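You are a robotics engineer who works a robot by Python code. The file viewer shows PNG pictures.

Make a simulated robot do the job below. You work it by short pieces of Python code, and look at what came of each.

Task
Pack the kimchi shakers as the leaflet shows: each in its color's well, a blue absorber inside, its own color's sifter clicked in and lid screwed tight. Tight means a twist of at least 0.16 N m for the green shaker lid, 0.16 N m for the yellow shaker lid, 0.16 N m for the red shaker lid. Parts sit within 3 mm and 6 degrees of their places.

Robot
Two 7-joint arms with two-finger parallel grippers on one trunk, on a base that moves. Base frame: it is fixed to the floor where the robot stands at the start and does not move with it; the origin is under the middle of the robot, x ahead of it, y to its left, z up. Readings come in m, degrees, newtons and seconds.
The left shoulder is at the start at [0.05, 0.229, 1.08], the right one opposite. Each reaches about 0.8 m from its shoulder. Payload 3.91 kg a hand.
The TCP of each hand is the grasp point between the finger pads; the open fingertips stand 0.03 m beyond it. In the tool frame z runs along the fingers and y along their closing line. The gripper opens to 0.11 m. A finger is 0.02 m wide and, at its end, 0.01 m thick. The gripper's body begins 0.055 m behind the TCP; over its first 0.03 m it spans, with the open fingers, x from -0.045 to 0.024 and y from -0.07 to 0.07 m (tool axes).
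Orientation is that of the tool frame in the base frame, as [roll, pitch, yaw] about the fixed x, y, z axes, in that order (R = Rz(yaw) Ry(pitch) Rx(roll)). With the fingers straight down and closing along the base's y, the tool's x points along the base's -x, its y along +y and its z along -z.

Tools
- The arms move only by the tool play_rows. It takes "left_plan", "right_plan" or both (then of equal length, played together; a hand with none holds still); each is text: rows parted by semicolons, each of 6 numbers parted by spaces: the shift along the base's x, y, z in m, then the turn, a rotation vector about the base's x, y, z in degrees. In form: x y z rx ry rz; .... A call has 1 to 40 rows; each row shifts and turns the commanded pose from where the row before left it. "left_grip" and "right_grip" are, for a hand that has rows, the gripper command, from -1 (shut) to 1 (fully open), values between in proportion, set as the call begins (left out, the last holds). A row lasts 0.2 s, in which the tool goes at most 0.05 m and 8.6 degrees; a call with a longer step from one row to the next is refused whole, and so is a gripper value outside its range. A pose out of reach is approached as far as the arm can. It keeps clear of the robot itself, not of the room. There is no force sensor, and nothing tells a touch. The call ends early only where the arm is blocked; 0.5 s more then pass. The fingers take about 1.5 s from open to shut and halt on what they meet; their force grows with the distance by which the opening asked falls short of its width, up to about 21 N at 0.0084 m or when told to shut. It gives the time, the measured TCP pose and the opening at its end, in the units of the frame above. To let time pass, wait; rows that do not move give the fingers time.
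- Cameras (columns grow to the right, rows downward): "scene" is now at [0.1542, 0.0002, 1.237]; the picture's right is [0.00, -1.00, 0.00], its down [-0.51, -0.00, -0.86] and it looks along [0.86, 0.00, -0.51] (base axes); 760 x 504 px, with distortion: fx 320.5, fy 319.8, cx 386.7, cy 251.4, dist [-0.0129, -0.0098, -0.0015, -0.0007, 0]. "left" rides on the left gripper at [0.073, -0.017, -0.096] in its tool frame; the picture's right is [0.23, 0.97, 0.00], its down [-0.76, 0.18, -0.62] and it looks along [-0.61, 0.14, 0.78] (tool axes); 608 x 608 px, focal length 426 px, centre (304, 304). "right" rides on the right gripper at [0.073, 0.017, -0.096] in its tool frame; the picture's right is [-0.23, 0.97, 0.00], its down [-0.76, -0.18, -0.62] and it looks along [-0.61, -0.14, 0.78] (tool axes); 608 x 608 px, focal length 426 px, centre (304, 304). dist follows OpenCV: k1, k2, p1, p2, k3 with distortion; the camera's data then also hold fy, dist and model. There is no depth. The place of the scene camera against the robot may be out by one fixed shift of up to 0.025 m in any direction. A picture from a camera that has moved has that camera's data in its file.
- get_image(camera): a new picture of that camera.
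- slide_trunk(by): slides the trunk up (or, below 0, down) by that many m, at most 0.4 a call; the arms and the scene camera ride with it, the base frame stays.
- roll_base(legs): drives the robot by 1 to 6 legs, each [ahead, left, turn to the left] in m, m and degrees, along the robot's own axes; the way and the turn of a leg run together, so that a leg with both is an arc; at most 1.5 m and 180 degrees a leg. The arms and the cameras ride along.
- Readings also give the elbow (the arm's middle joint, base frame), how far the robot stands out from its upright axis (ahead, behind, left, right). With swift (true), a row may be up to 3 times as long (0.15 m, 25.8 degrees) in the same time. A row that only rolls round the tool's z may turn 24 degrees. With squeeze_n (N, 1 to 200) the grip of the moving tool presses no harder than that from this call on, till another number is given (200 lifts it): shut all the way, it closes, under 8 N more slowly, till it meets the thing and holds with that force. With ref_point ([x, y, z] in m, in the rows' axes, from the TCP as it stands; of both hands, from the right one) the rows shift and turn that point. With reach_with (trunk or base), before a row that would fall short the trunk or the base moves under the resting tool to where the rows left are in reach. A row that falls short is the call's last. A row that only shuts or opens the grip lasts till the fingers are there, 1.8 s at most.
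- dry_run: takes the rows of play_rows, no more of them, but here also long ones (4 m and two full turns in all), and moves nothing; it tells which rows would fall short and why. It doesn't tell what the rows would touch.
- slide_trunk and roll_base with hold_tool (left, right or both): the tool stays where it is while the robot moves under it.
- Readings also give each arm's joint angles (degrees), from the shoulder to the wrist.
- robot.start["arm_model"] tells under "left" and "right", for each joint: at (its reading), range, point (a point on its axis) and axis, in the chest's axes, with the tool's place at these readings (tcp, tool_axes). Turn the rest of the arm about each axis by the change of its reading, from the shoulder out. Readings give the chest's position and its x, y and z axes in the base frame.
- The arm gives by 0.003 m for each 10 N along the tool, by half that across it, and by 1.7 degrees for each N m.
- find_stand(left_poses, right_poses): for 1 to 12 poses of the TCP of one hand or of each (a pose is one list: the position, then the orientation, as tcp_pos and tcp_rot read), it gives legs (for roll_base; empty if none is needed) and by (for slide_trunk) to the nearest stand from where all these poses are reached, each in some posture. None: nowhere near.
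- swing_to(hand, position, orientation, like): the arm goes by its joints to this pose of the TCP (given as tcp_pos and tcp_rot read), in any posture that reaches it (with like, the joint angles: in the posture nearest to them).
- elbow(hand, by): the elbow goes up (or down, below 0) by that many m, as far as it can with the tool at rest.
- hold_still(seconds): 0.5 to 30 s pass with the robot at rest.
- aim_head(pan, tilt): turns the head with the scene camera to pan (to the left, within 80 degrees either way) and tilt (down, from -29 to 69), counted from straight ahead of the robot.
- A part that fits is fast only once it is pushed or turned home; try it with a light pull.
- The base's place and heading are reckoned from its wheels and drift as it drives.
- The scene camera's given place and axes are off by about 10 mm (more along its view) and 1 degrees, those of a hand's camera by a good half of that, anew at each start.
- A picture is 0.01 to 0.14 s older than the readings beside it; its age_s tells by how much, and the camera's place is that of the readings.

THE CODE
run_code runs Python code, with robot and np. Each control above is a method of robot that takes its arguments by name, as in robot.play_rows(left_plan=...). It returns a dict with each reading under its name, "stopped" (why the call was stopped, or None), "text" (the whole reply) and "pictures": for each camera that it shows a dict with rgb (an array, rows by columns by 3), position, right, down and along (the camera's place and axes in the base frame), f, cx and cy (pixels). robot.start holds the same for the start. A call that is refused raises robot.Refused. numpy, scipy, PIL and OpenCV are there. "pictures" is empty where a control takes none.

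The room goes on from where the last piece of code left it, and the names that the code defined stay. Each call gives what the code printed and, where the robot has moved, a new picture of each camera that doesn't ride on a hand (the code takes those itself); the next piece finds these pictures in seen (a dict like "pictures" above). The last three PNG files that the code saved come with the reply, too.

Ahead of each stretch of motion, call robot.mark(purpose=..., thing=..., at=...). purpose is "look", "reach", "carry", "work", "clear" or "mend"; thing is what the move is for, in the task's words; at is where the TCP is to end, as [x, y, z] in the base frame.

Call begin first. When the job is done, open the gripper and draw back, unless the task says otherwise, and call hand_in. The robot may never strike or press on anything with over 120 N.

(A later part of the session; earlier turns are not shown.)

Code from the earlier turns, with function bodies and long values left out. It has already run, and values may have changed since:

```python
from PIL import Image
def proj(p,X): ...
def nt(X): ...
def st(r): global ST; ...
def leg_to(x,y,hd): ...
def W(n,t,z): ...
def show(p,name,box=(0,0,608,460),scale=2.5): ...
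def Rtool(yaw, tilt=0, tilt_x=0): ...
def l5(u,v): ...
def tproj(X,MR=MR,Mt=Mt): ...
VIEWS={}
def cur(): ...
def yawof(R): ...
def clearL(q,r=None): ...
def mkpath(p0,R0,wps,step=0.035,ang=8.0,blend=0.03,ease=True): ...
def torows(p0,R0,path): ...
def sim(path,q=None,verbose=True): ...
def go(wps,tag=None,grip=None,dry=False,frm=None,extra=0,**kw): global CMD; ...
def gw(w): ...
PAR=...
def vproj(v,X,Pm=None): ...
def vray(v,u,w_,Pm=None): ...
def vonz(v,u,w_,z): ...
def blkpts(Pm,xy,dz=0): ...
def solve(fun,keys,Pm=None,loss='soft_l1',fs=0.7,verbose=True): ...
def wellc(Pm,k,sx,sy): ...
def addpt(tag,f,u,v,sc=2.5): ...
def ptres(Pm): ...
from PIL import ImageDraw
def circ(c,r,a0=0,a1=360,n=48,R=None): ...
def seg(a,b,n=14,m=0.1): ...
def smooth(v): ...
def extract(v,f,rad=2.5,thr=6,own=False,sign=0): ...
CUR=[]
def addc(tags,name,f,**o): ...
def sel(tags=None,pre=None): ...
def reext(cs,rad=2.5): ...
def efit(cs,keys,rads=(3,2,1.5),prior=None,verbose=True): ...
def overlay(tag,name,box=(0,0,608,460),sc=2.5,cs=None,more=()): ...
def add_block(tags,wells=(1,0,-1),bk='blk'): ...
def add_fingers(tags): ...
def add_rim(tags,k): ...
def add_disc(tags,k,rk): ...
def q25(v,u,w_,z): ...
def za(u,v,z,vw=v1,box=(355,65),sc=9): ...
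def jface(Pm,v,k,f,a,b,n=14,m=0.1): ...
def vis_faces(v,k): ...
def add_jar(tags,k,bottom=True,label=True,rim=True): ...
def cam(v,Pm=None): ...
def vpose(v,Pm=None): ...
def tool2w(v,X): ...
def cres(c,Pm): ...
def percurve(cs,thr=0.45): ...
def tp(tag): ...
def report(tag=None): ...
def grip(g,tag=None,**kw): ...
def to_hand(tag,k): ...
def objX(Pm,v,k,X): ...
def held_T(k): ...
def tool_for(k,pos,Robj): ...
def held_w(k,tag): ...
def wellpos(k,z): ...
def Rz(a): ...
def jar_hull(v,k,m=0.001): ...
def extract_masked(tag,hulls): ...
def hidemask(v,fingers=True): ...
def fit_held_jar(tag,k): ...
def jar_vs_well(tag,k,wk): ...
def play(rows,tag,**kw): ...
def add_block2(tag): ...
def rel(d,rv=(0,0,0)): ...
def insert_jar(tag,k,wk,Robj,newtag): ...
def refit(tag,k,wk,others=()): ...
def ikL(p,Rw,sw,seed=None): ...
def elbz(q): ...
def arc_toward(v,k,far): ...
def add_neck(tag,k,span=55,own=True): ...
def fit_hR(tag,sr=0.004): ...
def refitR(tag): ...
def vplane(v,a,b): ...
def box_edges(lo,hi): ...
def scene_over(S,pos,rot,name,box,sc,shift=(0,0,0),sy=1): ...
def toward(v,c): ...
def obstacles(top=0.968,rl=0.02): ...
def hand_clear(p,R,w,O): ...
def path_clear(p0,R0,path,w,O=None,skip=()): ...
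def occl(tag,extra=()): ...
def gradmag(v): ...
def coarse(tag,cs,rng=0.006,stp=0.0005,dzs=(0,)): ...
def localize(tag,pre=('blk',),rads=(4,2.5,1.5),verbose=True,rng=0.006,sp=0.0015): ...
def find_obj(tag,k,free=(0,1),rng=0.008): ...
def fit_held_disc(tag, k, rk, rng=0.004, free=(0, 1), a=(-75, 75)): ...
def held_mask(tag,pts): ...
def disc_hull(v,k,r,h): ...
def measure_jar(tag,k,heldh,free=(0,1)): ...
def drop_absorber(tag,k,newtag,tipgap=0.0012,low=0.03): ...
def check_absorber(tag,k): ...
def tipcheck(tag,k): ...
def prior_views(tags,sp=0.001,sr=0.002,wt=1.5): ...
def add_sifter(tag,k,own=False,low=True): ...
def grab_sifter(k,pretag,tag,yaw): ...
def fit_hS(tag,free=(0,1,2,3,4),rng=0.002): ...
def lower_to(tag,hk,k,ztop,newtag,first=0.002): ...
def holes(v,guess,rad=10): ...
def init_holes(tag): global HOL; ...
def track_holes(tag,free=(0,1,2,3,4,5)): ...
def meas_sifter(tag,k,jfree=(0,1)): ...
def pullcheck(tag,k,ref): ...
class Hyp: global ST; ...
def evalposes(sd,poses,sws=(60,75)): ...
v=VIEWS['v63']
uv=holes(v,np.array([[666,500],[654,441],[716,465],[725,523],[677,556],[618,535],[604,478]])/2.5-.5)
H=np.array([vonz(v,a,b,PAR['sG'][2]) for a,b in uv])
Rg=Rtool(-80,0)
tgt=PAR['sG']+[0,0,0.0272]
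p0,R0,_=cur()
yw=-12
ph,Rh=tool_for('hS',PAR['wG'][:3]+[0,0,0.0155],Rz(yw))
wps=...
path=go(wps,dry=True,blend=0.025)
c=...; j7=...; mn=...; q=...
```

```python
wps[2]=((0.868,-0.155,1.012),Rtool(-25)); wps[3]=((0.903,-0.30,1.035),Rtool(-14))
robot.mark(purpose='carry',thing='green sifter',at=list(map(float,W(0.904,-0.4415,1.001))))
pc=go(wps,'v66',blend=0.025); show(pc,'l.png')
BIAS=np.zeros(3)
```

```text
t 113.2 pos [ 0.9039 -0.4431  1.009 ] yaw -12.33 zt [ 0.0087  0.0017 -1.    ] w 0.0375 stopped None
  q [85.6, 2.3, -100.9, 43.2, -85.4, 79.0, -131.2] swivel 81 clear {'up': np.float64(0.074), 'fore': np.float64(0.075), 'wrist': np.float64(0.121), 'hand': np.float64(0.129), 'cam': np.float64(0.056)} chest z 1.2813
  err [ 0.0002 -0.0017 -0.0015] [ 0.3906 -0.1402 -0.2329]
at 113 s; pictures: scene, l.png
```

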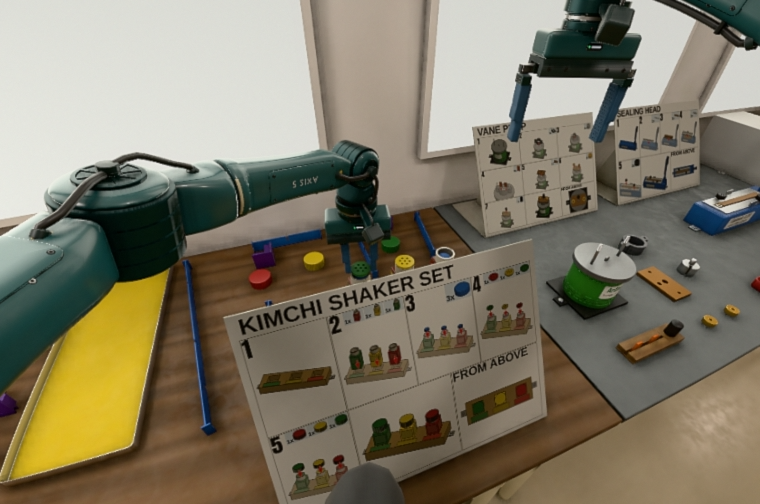

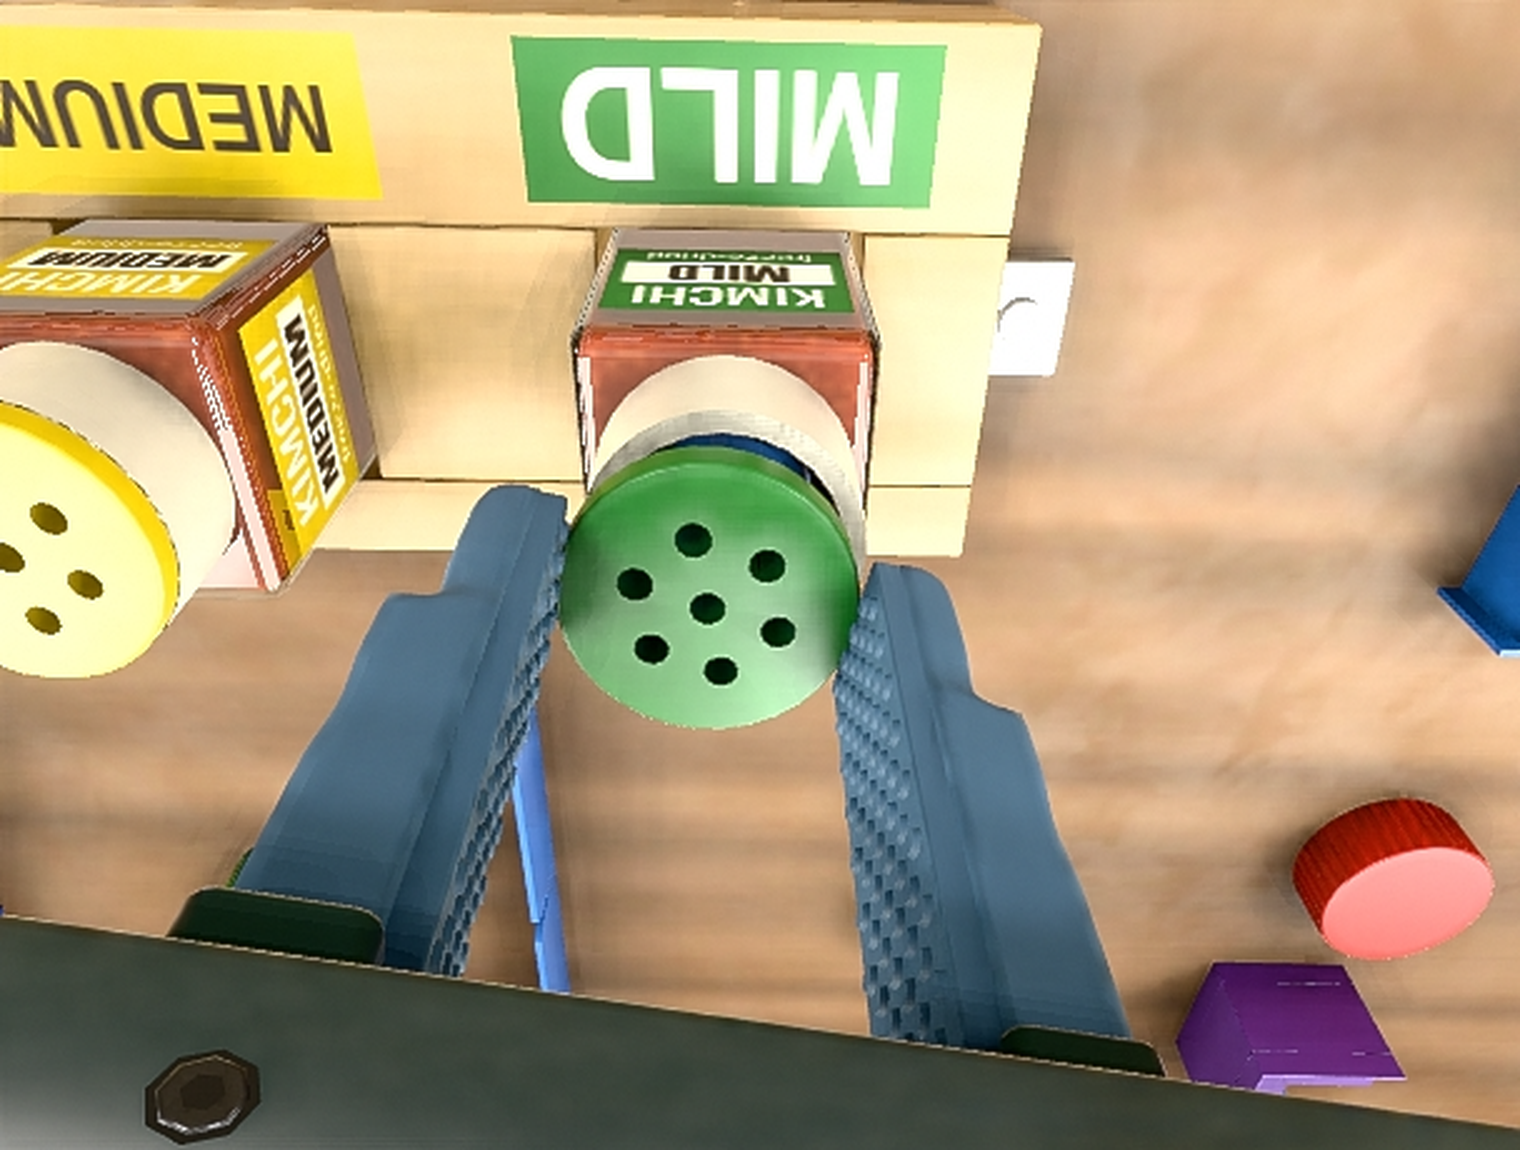

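```python
print(PAR['wG']); v=VIEWS['v66']; track_holes('v66'); occl('v66',disc_hull(v,'hS',.0198,.005)); add_block2('v66'); localize('v66',rng=0.009,sp=0.004)
BIAS=PAR['d_v66'][:3].copy()
meas_sifter('v66','wG'); overlay('v66','l.png',(0,0,450,320),3.4); print(PAR['d_v66'])
```

```text
[ 0.9042 -0.4416  0.968   0.      0.      0.    ]
in-hand [-0.0002 -0.      0.027   0.0029  0.005  -0.0007] change mm [ 0.0533 -0.0011 -0.0212] rms 0.03
rms 0.240 n 158
   d_v66 [ 0.0005 -0.0004 -0.0001  0.0001 -0.0001  0.0041] +- [0.0001 0.0001 0.0001 0.0005 0.0005 0.0003]
in-hand [-0.0002 -0.      0.027   0.0028  0.005  -0.0007] change mm [ 0.0014 -0.0002 -0.0024] rms 0.03
rms 0.242 n 157
   d_v66 [ 0.0005 -0.0004 -0.0001  0.0001 -0.0001  0.0042] +- [0.0001 0.0001 0.0001 0.0005 0.0005 0.0003]
rms 0.298 n 49
   wG [ 0.9042 -0.4417  0.968   0.      0.      0.    ] +- [0. 0.]
sifter top - rim [ 0.0006 -0.0018  0.0139] tilt [0.4972 0.0178] tcp z 1.0089
[ 0.0005 -0.0004 -0.0001  0.0001 -0.0001  0.0042]
at 113 s; pictures: l.png
```

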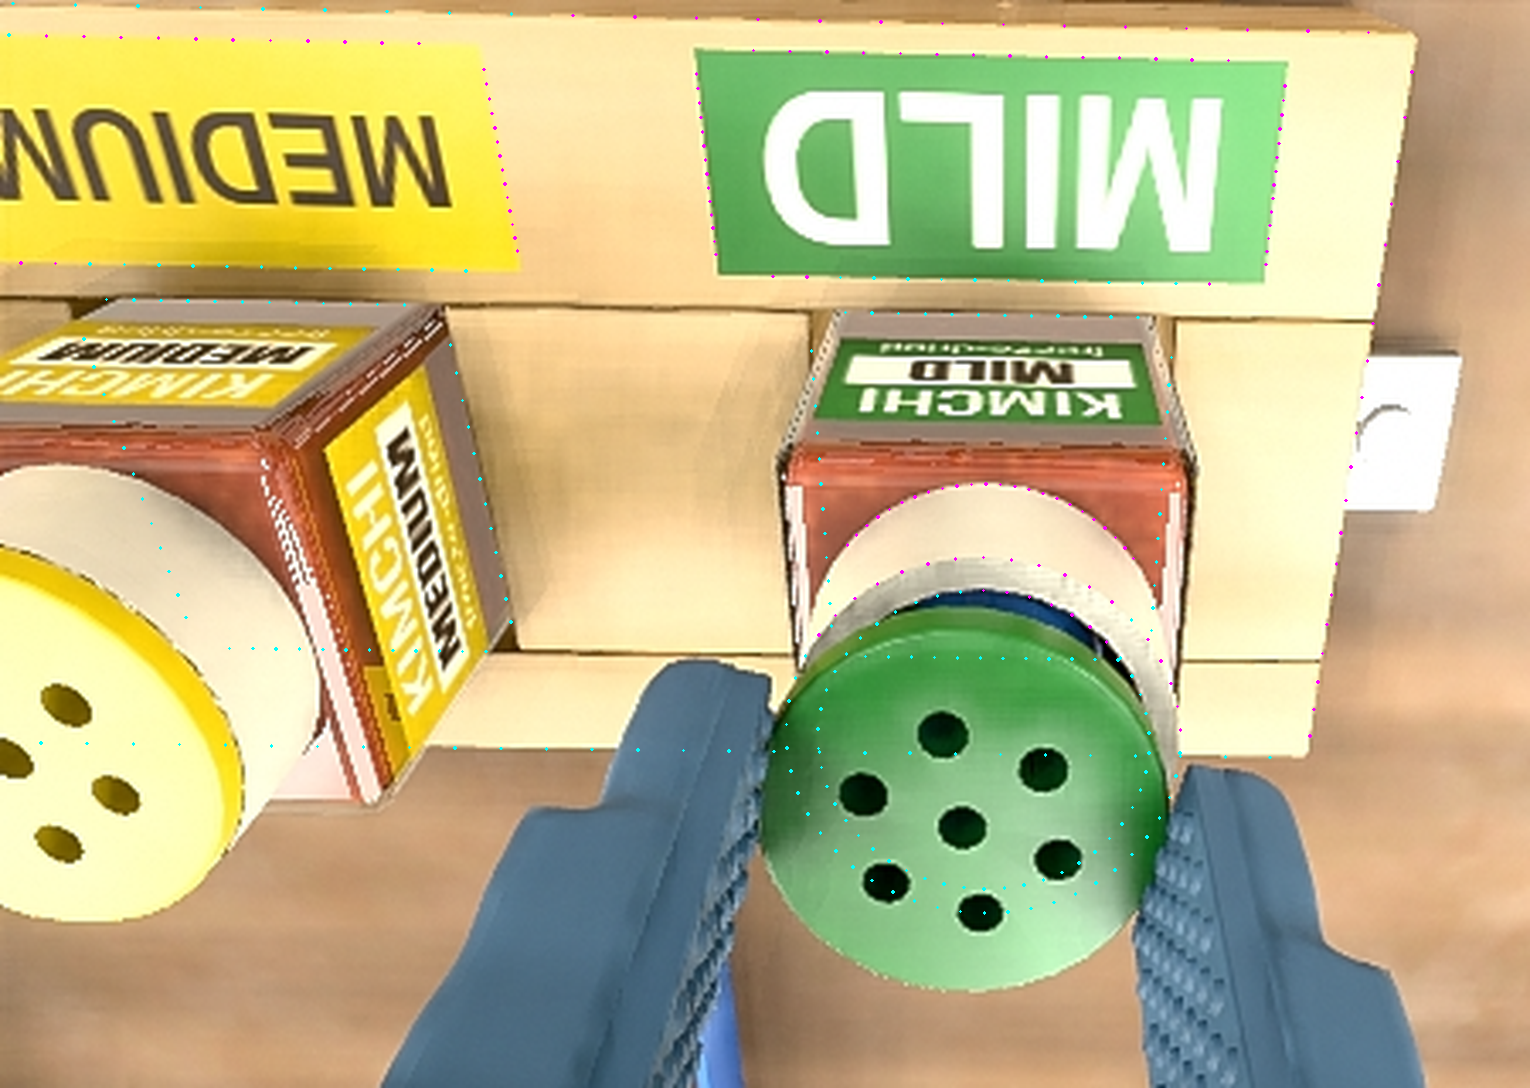

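```python
hp,hR=held_w('hS','v66'); d=PAR['wG'][:3]+[0,0,0.0062]-hp; print(d)
pc=play([rel([d[0],d[1]+0.0002,-0.001],(-0.45,0,0)),rel([0,0,(d[2]+0.001)*0.6]),rel([0,0,(d[2]+0.001)*0.4])],'v67')
meas_sifter('v67','wG'); show(pc,'l.png',(180,70,400,320),5)
```

```text
[-0.0006  0.0018 -0.0077]
t 114.0 pos [ 0.9035 -0.4416  1.0021] yaw -12.26 zt [ 0.0057 -0.0087 -0.9999] w 0.0375 stopped None
  q [84.8, 2.7, -101.0, 43.5, -85.5, 78.1, -131.3] swivel 81 clear {'up': np.float64(0.071), 'fore': np.float64(0.071), 'wrist': np.float64(0.121), 'hand': np.float64(0.129), 'cam': np.float64(0.056)} chest z 1.2813
in-hand [-0.0002 -0.      0.027   0.0026  0.0053 -0.0009] change mm [ 0.0141 -0.0033 -0.026 ] rms 0.03
rms 0.223 n 164
   d_v67 [ 0.0006 -0.0006 -0.0002  0.0002 -0.0001  0.0023] +- [0.     0.0001 0.0001 0.0004 0.0004 0.0003]
rms 0.118 n 24
   wG [ 0.9042 -0.4421  0.968   0.      0.      0.    ] +- [0. 0.]
sifter top - rim [ 0.0002 -0.0004  0.0069] tilt [-0.1085  0.079 ] tcp z 1.0019
at 114 s; pictures: scene, l.png
```

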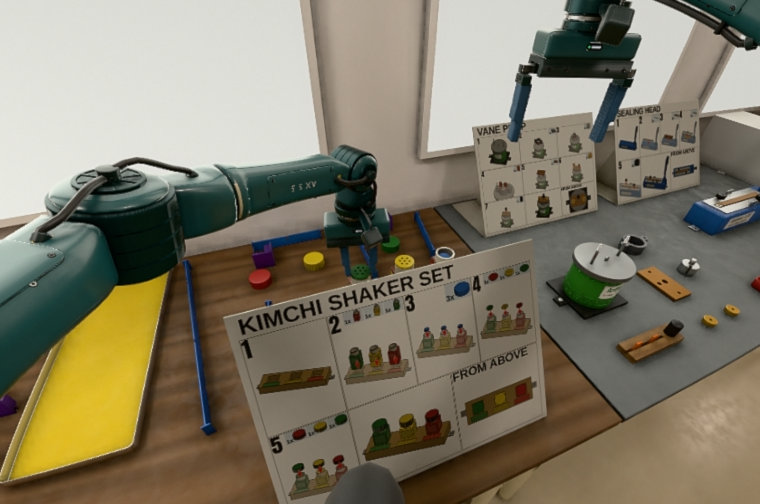

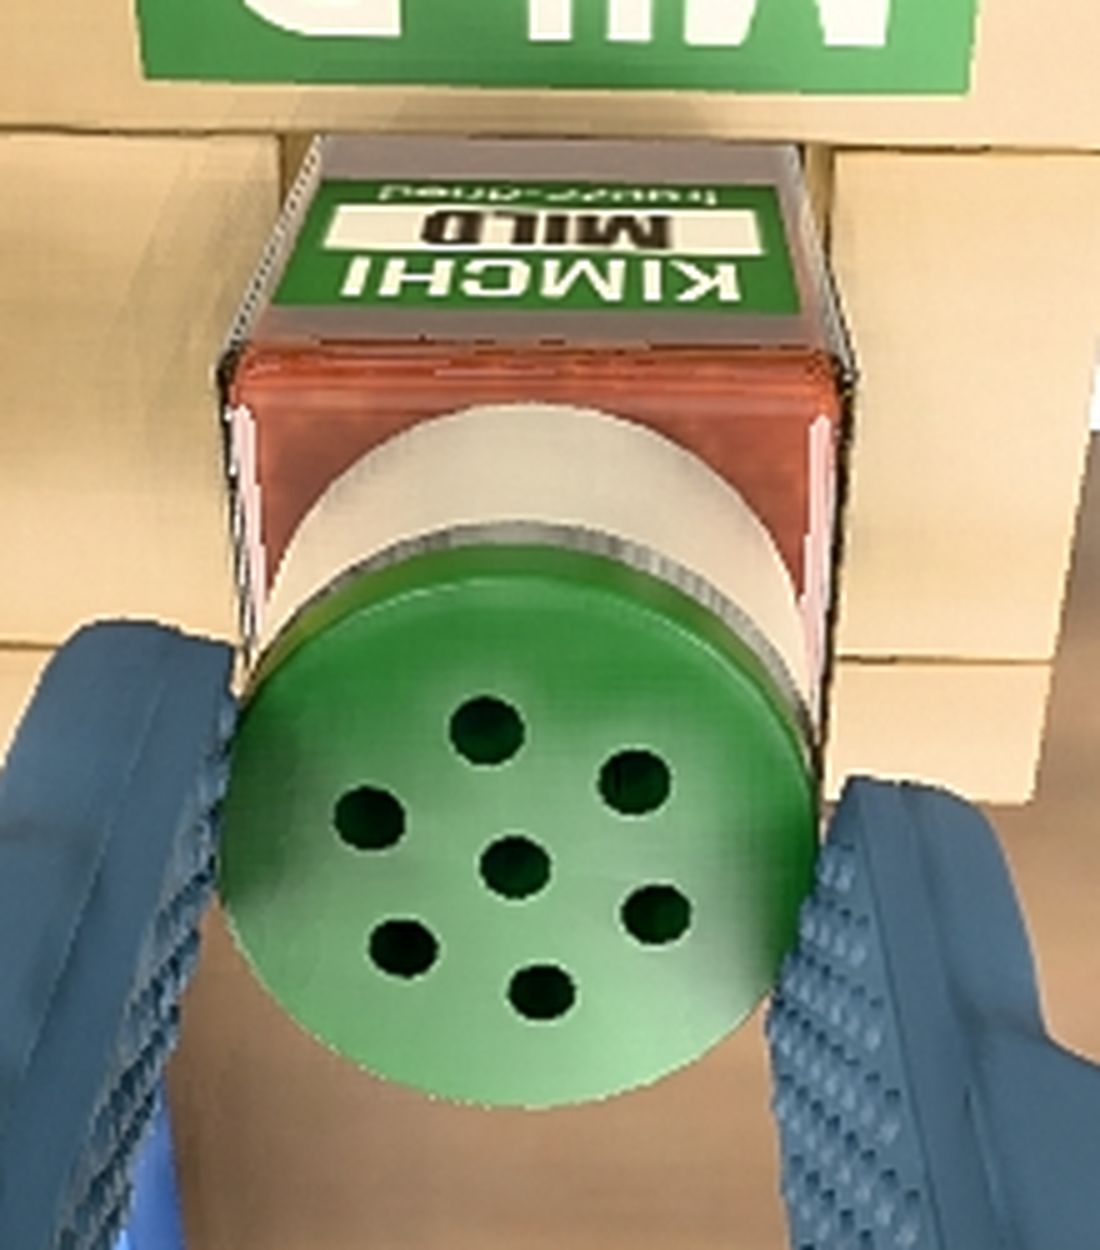

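```python
robot.mark(purpose='work',thing='green sifter',at=list(map(float,W(0.904,-0.4418,1.0))))
pc=play([rel([0,0,-0.0035]),rel([0,0,-0.003]),rel([0,0,-0.003])],'v68')
meas_sifter('v68','wG'); show(pc,'l.png',(180,70,400,320),5)
```

```text
t 114.9 pos [ 0.9031 -0.4415  0.9997] yaw -12.38 zt [ 0.0073 -0.0054 -1.    ] w 0.0375 stopped None
  q [84.4, 2.1, -101.0, 42.2, -85.6, 78.0, -132.0] swivel 81 clear {'up': np.float64(0.069), 'fore': np.float64(0.069), 'wrist': np.float64(0.12), 'hand': np.float64(0.129), 'cam': np.float64(0.055)} chest z 1.2818
in-hand [-0.0002 -0.      0.027   0.0028  0.0146 -0.0008] change mm [-0.0431  0.0122  0.0184] rms 0.04
rms 0.283 n 163
   d_v68 [ 0.001  -0.0008  0.0001  0.0001 -0.0001  0.005 ] +- [0.0001 0.0001 0.0001 0.0006 0.0006 0.0004]
rms 0.135 n 24
   wG [ 0.9045 -0.4424  0.968   0.      0.      0.    ] +- [0. 0.]
sifter top - rim [-0.     -0.0001  0.0048] tilt [0.0792 0.5588] tcp z 0.9998
at 115 s; pictures: scene, l.png
```

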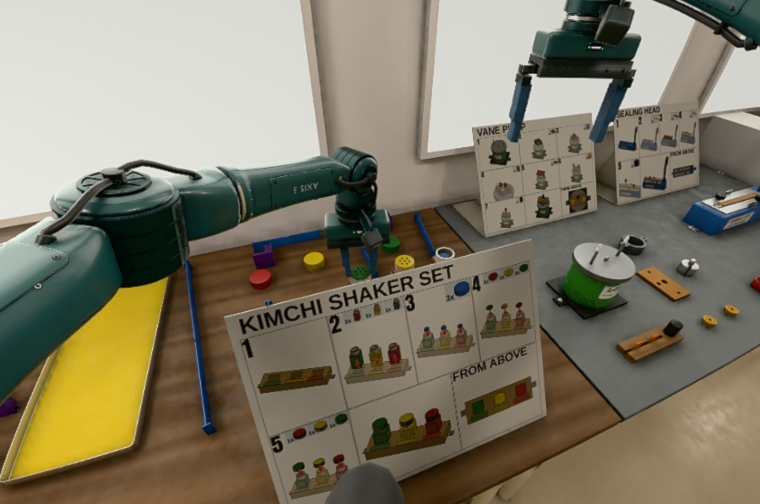

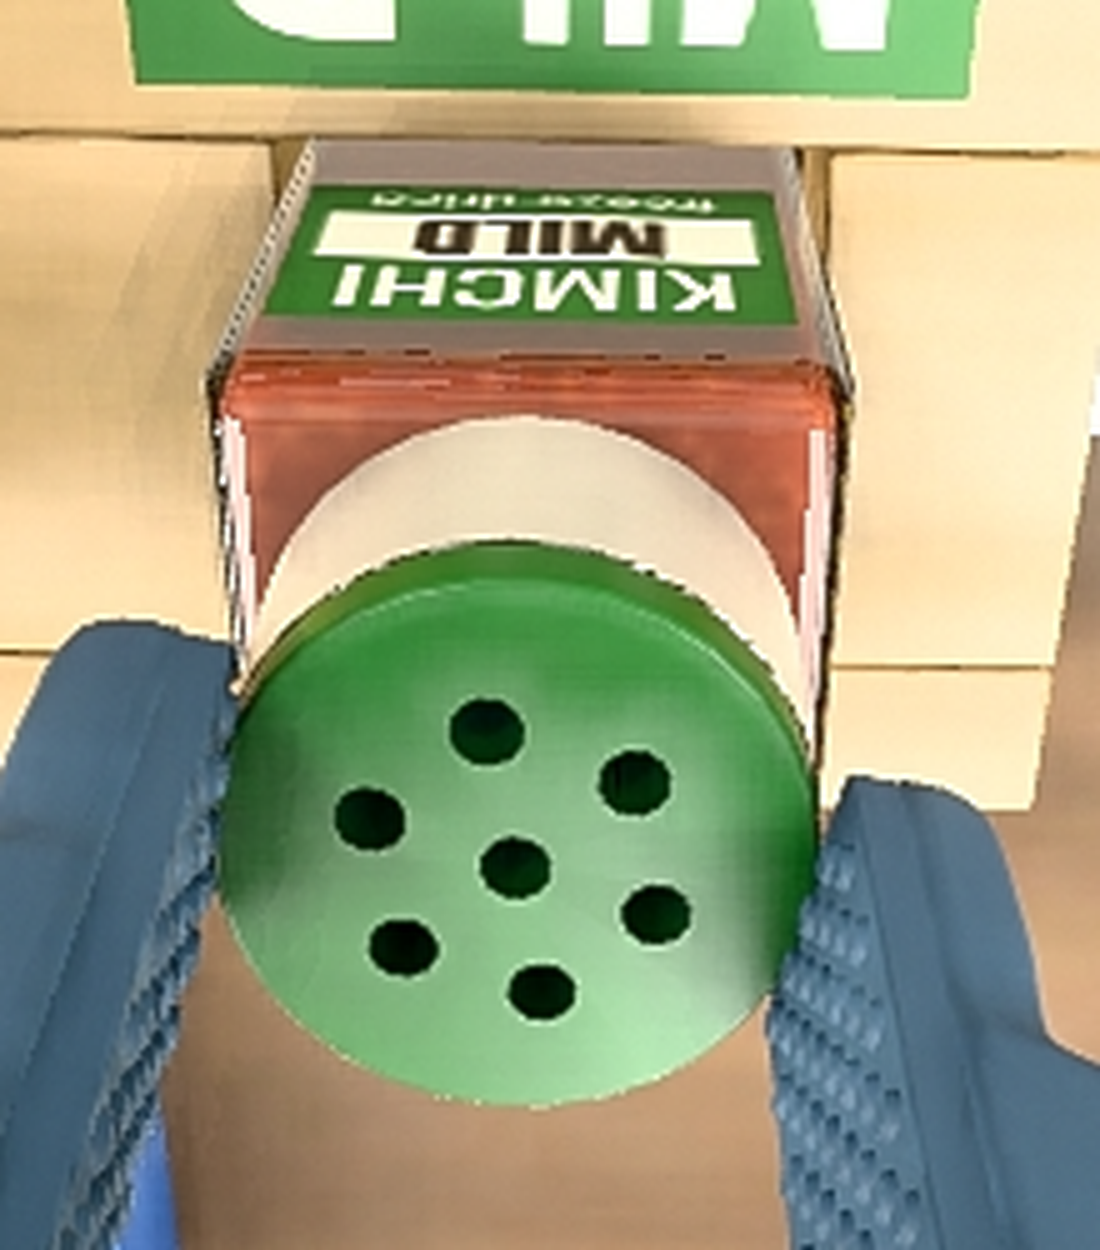

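```python
pc=play([rel([0,0,0.004]),rel([0,0,0.004]),rel([0,0,0.0025])],'v69')
pullcheck('v69','wG','v68')
```

```text
t 115.9 pos [ 0.9034 -0.4418  1.0032] yaw -12.35 zt [ 0.0078 -0.0072 -0.9999] w 0.0375 stopped None
  q [84.9, 2.6, -100.9, 43.4, -85.6, 78.2, -131.4] swivel 81 clear {'up': np.float64(0.071), 'fore': np.float64(0.072), 'wrist': np.float64(0.121), 'hand': np.float64(0.129), 'cam': np.float64(0.056)} chest z 1.2822
in-hand [-0.0003 -0.      0.0271  0.0007  0.0254 -0.0013] change mm [-0.094  -0.0037  0.094 ] rms 0.06
hand rose 0.0032; jar shift in picture (np.int64(0), np.int64(-1)) score 0.96 ; if left behind it would be [ 1.3 -4.1]
at 116 s; pictures: scene, l.png
```

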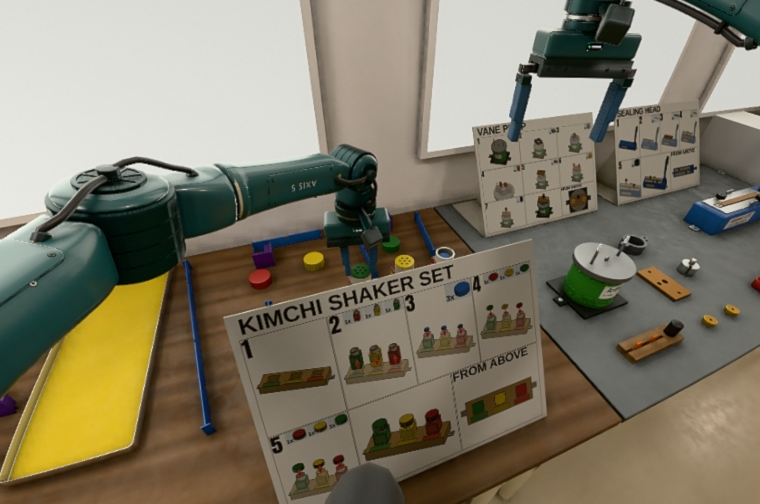

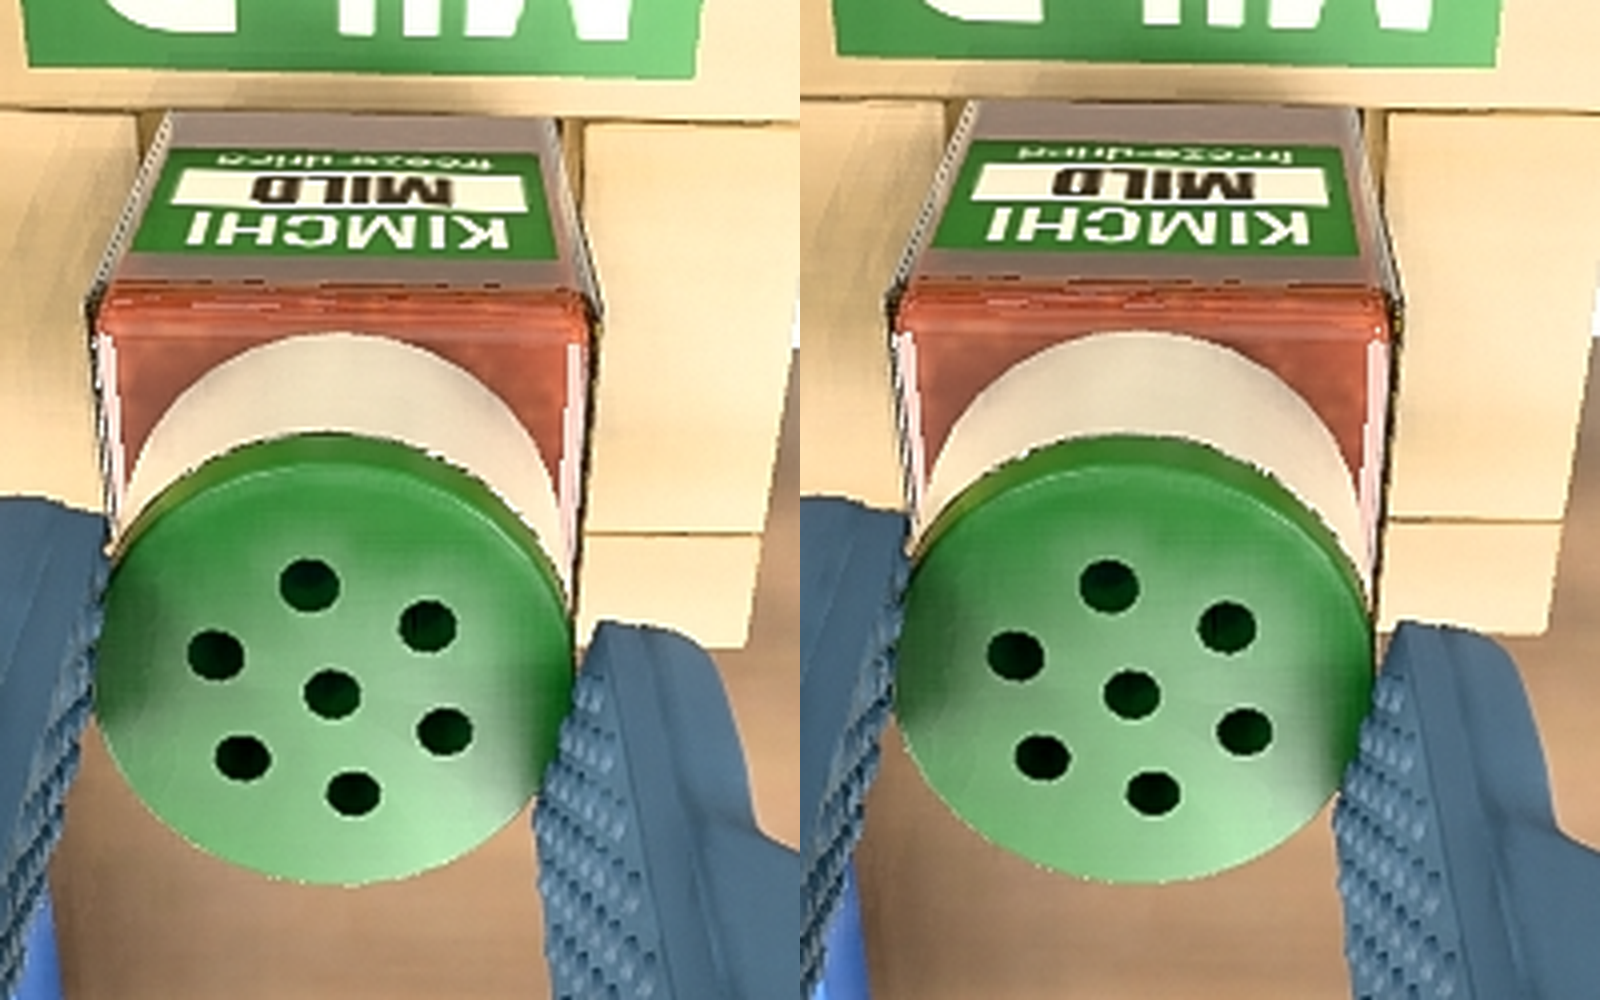

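```python
play([rel([0,0,-0.002]),rel([0,0,-0.0012])],'v70')
robot.mark(purpose='clear',thing='green sifter',at=list(map(float,W(0.90,-0.40,1.06))))
pc=grip(gw(0.052),'v71')
v=VIEWS['v71']; occl('v71'); add_block2('v71'); localize('v71',verbose=False)
PAR['cG']=PAR['wG'][:3]+[0,0,0.005]; extract_masked('v71',[]); add_sifter('v71','cG'); add_neck('v71','wG',50,own=False)
CUR[:]=[c for c in CUR if not(c['tag']=='v71' and c['name']=='wG_fl')]
find_obj('v71','wG',(0,1),0.002); find_obj('v71','cG',(0,1,2),0.002); print('top-rim',PAR['cG']-PAR['wG'][:3])
show(pc,'l.png',(180,70,400,320),5)
for sd in ((0.315,0.06,-57),(0.315,0.0,-57),(0.315,0.06,-48),(0.315,0.12,-57)):
    evalposes(sd,[('sR',(1.078,0.205,0.898),Rtool(0)),('sRhov',(1.06,0.19,1.0),Rtool(0))],sws=(78,))
```

```text
t 116.4 pos [ 0.904  -0.4414  0.9993] yaw -12.35 zt [ 0.0049 -0.0079 -1.    ] w 0.0375 stopped None
  q [84.6, 2.5, -100.9, 43.0, -85.6, 78.0, -131.6] swivel 82 clear {'up': np.float64(0.07), 'fore': np.float64(0.071), 'wrist': np.float64(0.122), 'hand': np.float64(0.13), 'cam': np.float64(0.057)} chest z 1.2823
t 117.0 pos [ 0.9055 -0.4431  0.9991] yaw -12.35 zt [ 0.0065 -0.0075 -1.    ] w 0.0515 stopped None
  q [84.6, 2.2, -100.9, 42.4, -85.5, 78.1, -131.9] swivel 82 clear {'up': np.float64(0.069), 'fore': np.float64(0.071), 'wrist': np.float64(0.123), 'hand': np.float64(0.131), 'cam': np.float64(0.058)} chest z 1.2823
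rms 0.121 n 24
   wG [ 0.904  -0.4422  0.968   0.      0.      0.    ] +- [0. 0.]
rms 0.472 n 69
   cG [ 0.9037 -0.4422  0.9731] +- [0.0001 0.     0.0002]
top-rim [-0.0004 -0.      0.0051]
stand (0.315, 0.06, -57)
   sR 78 e 0.000 [ 197.  103. -216.   46.  -87.   68. -162.] up 0.380 fore 0.454 wrist 0.506
   sRhov 78 e 0.000 [ 111.   94. -126.   66.  -85.   76. -151.] up 0.383 fore 0.473 wrist 0.482
stand (0.315, 0.0, -57)
   sR 78 e 0.000 [ 183.  103. -201.   40.  -85.   69. -171.] up 0.330 fore 0.413 wrist 0.506
   sRhov 78 e 0.000 [ 101.   99. -116.   62.  -84.   76. -160.] up 0.335 fore 0.454 wrist 0.482
stand (0.315, 0.06, -48)
   sR 78 e 0.000 [  55.   66.  -75.   38.  -85.   69. -163.] up 0.405 fore 0.451 wrist 0.506
   sRhov 78 e 0.000 [  81.   78.  -96.   60.  -84.   76. -151.] up 0.418 fore 0.475 wrist 0.482
stand (0.315, 0.12, -57)
   sR 78 e 0.000 [  36.   74.  -56.   47.  -87.   68. -155.] up 0.429 fore 0.477 wrist 0.506
   sRhov 78 e 0.000 [  64.   87.  -79.   66.  -85.   76. -145.] up 0.434 fore 0.482 wrist 0.482
at 117 s; pictures: scene, l.png
```

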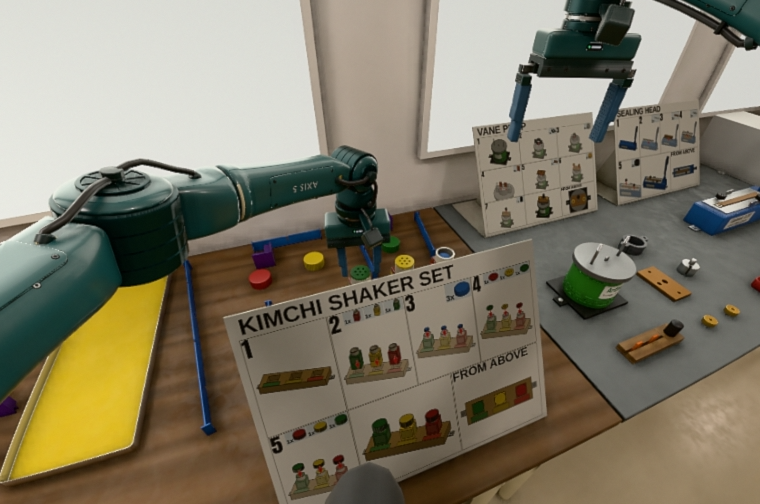

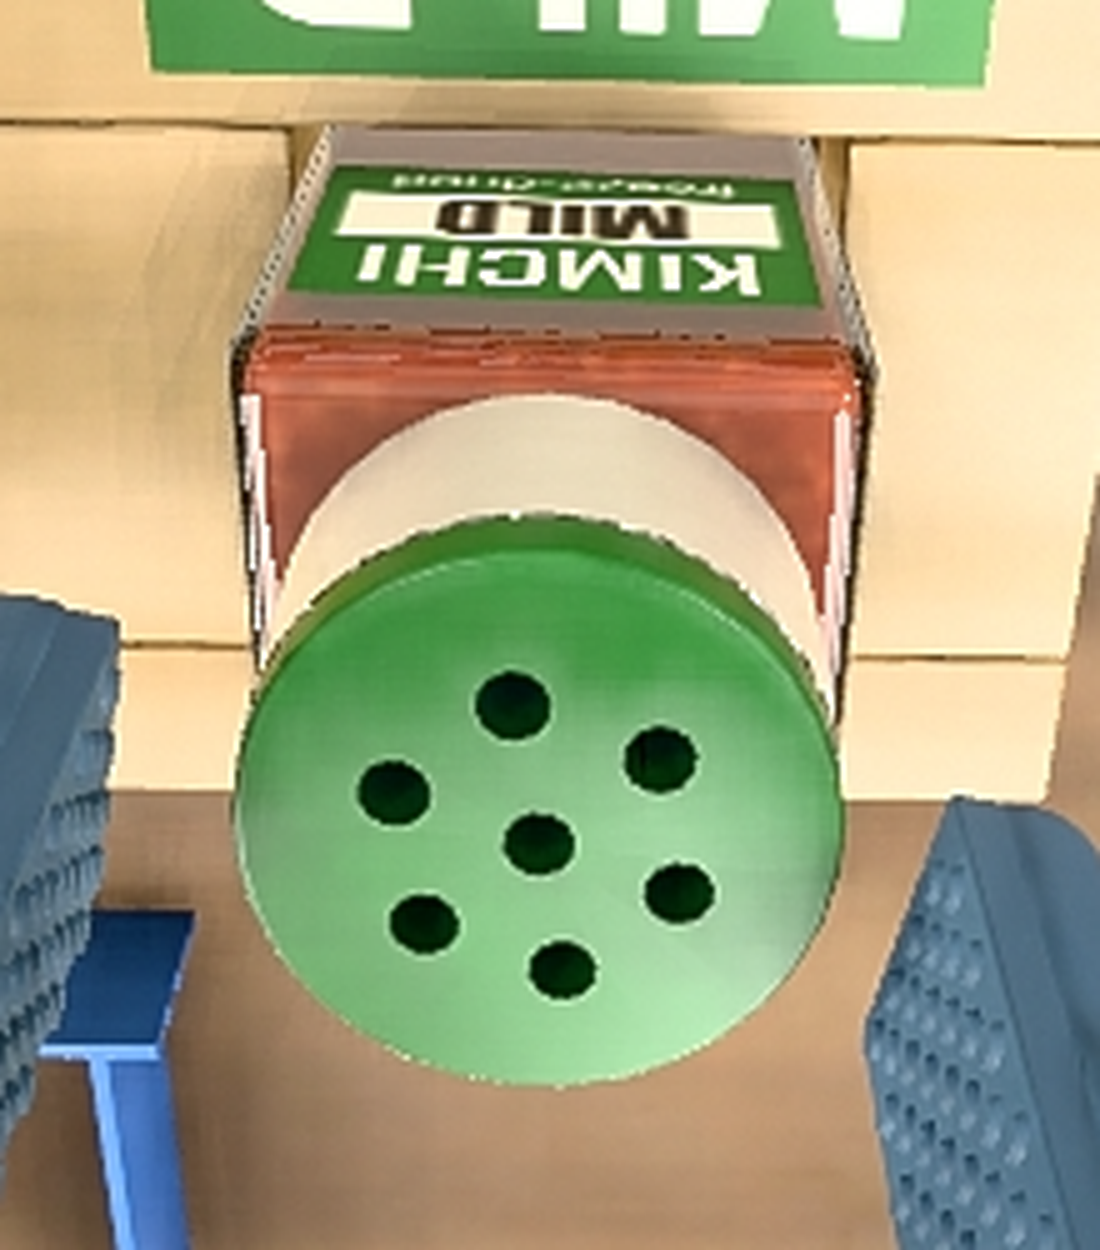

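```python
for sd in ((0.315,0.16,-57),(0.315,0.21,-57),(0.315,0.26,-57),(0.315,0.12,-50),(0.315,0.17,-50),(0.315,0.10,-45),(0.32,0.13,-65)):
    evalposes(sd,[('sR',(1.078,0.205,0.898),Rtool(30)),('sRhov',(1.05,0.19,1.04),Rtool(30))],sws=(80,))
import inspect
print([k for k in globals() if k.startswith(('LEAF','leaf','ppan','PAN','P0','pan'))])
print(robot.start['text'][:1500])
```

```text
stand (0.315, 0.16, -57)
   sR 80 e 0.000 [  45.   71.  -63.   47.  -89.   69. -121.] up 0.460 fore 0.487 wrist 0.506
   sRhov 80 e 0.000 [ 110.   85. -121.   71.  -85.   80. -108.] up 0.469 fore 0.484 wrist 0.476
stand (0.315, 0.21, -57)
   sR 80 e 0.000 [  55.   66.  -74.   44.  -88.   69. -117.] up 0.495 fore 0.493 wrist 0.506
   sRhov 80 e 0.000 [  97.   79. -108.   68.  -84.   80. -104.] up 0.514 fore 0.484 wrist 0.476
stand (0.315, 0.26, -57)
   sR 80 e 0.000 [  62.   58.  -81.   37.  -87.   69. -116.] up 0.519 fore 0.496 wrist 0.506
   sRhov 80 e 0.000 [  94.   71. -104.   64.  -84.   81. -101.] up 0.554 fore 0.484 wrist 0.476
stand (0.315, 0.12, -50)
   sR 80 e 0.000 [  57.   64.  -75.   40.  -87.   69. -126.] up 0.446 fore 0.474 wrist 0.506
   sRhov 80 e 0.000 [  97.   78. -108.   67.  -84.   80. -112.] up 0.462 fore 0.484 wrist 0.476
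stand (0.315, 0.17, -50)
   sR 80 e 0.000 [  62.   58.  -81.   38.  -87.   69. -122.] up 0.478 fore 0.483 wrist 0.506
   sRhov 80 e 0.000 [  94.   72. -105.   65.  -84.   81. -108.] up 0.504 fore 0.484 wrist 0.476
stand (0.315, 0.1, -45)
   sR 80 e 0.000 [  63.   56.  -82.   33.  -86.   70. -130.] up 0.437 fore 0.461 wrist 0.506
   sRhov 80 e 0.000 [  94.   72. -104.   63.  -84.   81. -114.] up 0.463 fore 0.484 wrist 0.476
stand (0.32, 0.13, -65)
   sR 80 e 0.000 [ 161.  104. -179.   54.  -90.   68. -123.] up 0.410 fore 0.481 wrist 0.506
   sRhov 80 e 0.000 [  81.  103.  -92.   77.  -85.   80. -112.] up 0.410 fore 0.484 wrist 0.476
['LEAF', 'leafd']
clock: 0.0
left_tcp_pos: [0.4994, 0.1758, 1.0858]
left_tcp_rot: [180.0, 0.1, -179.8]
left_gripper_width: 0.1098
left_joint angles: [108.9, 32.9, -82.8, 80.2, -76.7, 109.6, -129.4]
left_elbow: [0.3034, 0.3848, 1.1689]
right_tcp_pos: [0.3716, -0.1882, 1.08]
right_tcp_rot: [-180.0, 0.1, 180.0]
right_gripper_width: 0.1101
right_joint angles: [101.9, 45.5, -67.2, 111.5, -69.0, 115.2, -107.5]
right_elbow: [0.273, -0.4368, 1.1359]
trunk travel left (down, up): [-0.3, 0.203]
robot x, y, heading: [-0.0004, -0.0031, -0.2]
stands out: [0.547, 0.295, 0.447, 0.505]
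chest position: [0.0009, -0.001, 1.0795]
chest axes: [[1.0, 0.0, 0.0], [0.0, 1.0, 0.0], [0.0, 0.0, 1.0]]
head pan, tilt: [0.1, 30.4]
at 117 s; pictures: none, as the robot has not moved
```

```python
p=robot.start['pictures']['scene']; im=Image.fromarray(p['rgb']).resize((1520,1008),Image.LANCZOS); d=ImageDraw.Draw(im)
for X in circ([0.315,0.12,0.0],0.335,n=90).tolist()+circ([0.315,0.12,0.3],0.335,n=90).tolist():
    try:
        uv=np.ravel(proj(p,W(*X))); d.ellipse([uv[0]*2-2,uv[1]*2-2,uv[0]*2+2,uv[1]*2+2],fill=(255,0,0) if X[2]==0 else (0,0,255))
    except Exception as e: pass
im.save('s.png')
p0,R0,_=cur()
wps=[((0.906,-0.44,1.025),Rtool(-10)),((0.925,-0.30,1.05),Rtool(15)),((0.93,0.15,1.04),Rtool(90))]
path=go(wps,dry=True,step=0.045,blend=0.025); path_clear(p0,R0,path,0.052,obstacles(0.973))
print(leg_to(*W(0.315,0.12,0)[:2],18.8-50))
```

```text
sim: rows 15 worst (np.float64(0.061), 'cam', 0) q [  94.   78. -106.   67.  -85.   80.  -82.] swivel 80
every row is in reach
hand clearance {'leaf': 0.065, 'rib': 0.141, 'wG': 0.005, 'wY': 0.038, 'wR': 0.128, 'blk': 0.08}
[-0.239331931015426, 0.3230622479657112, -29.8]
at 117 s; pictures: scene, s.png
```

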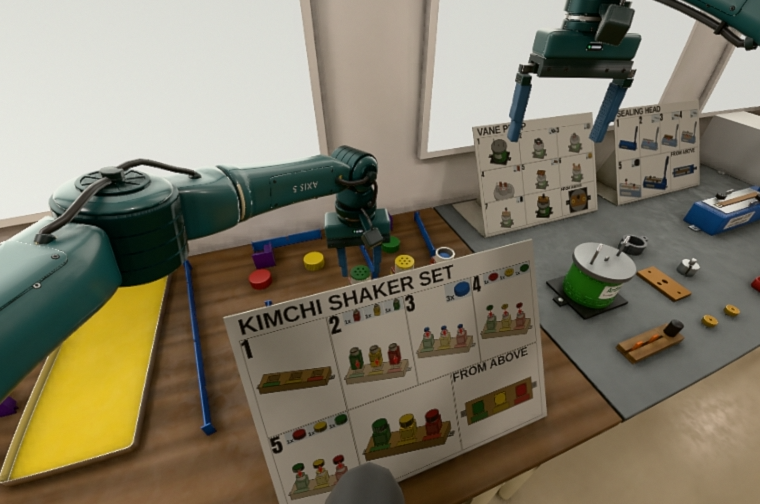

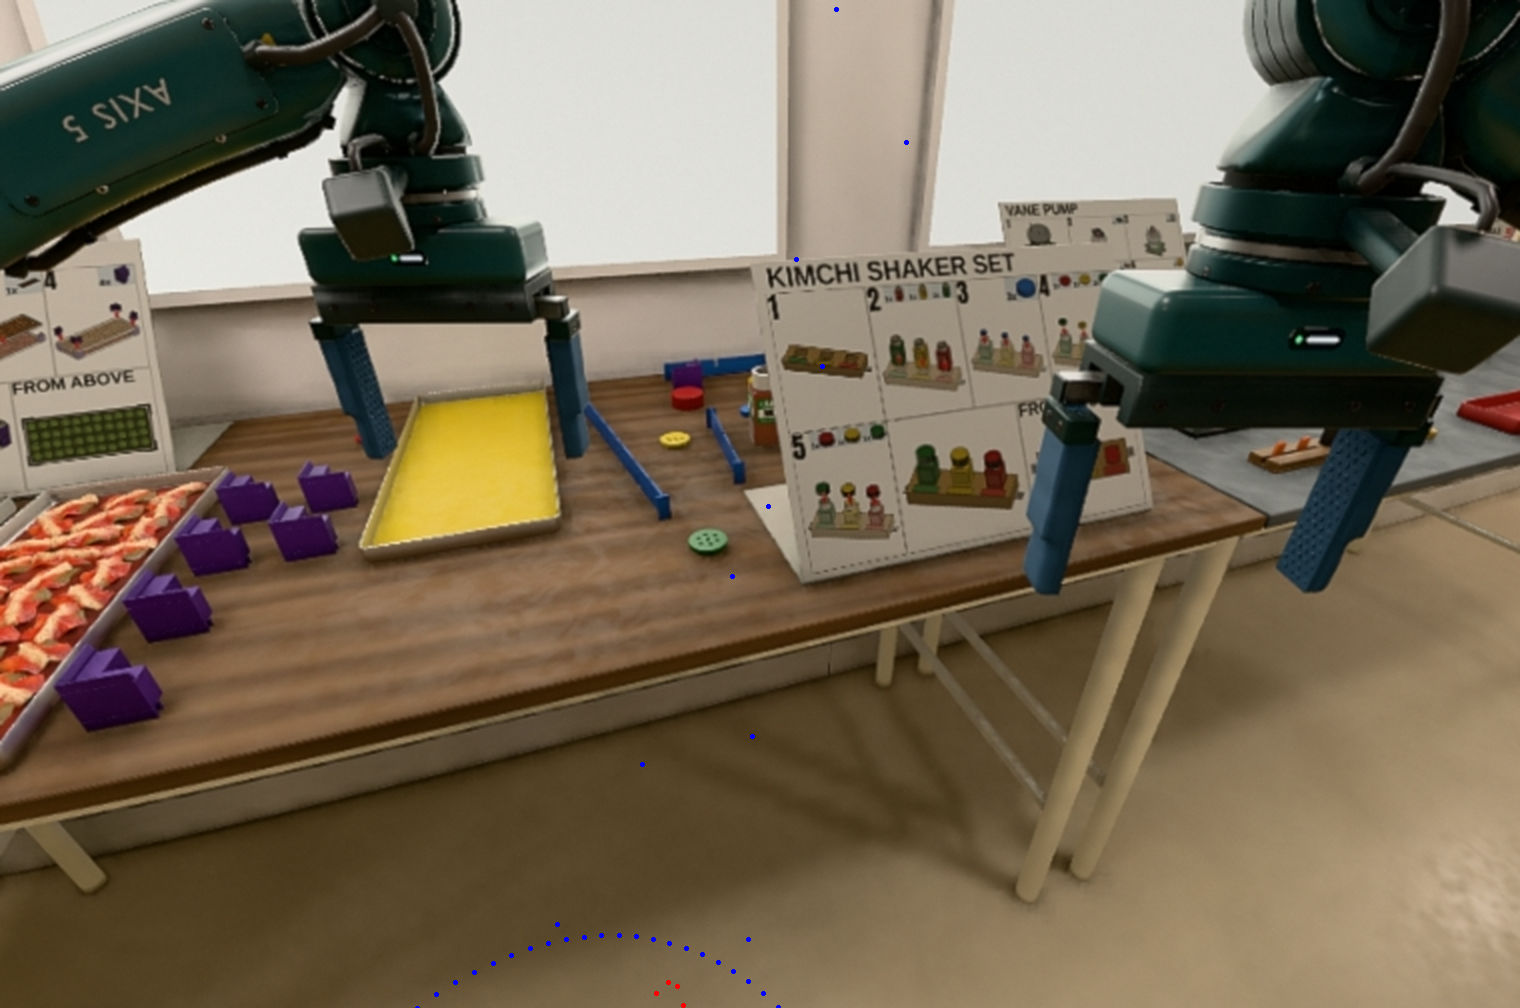

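```python
robot.mark(purpose='reach',thing='red sifter',at=list(map(float,W(1.078,0.205,0.898))))
go(wps,'v72',step=0.045,blend=0.025)
st(robot.roll_base(legs=[leg_to(*W(0.315,0.12,0)[:2],18.8-50)])); print(ST['robot x, y, heading'],nt(np.array(ST['chest position'])))
pc=report('v73'); show(pc,'l.png')
```

```text
t 120.5 pos [0.9307 0.1507 1.0399] yaw 90.12 zt [ 0.0008 -0.0007 -1.    ] w 0.0515 stopped None
  q [93.3, 78.7, -103.0, 66.8, -85.4, 81.3, -82.0] swivel 81 clear {'up': np.float64(0.283), 'fore': np.float64(0.363), 'wrist': np.float64(0.38), 'hand': np.float64(0.375), 'cam': np.float64(0.332)} chest z 1.2734
  err [ 0.0007  0.0007 -0.0001] [-0.041  -0.0482  0.1205]
[0.2623, 0.221, -31.9] [0.3205 0.1203 1.2737]
t 124.0 pos [1.0589 0.1851 1.0406] yaw 59.57 zt [-0.0003 -0.0014 -1.    ] w 0.0515 stopped None
  q [93.3, 78.6, -103.0, 66.8, -85.3, 81.4, -82.0] swivel 81 clear {'up': np.float64(0.457), 'fore': np.float64(0.485), 'wrist': np.float64(0.477), 'hand': np.float64(0.493), 'cam': np.float64(0.418)} chest z 1.2737
at 124 s; pictures: scene, l.png
```

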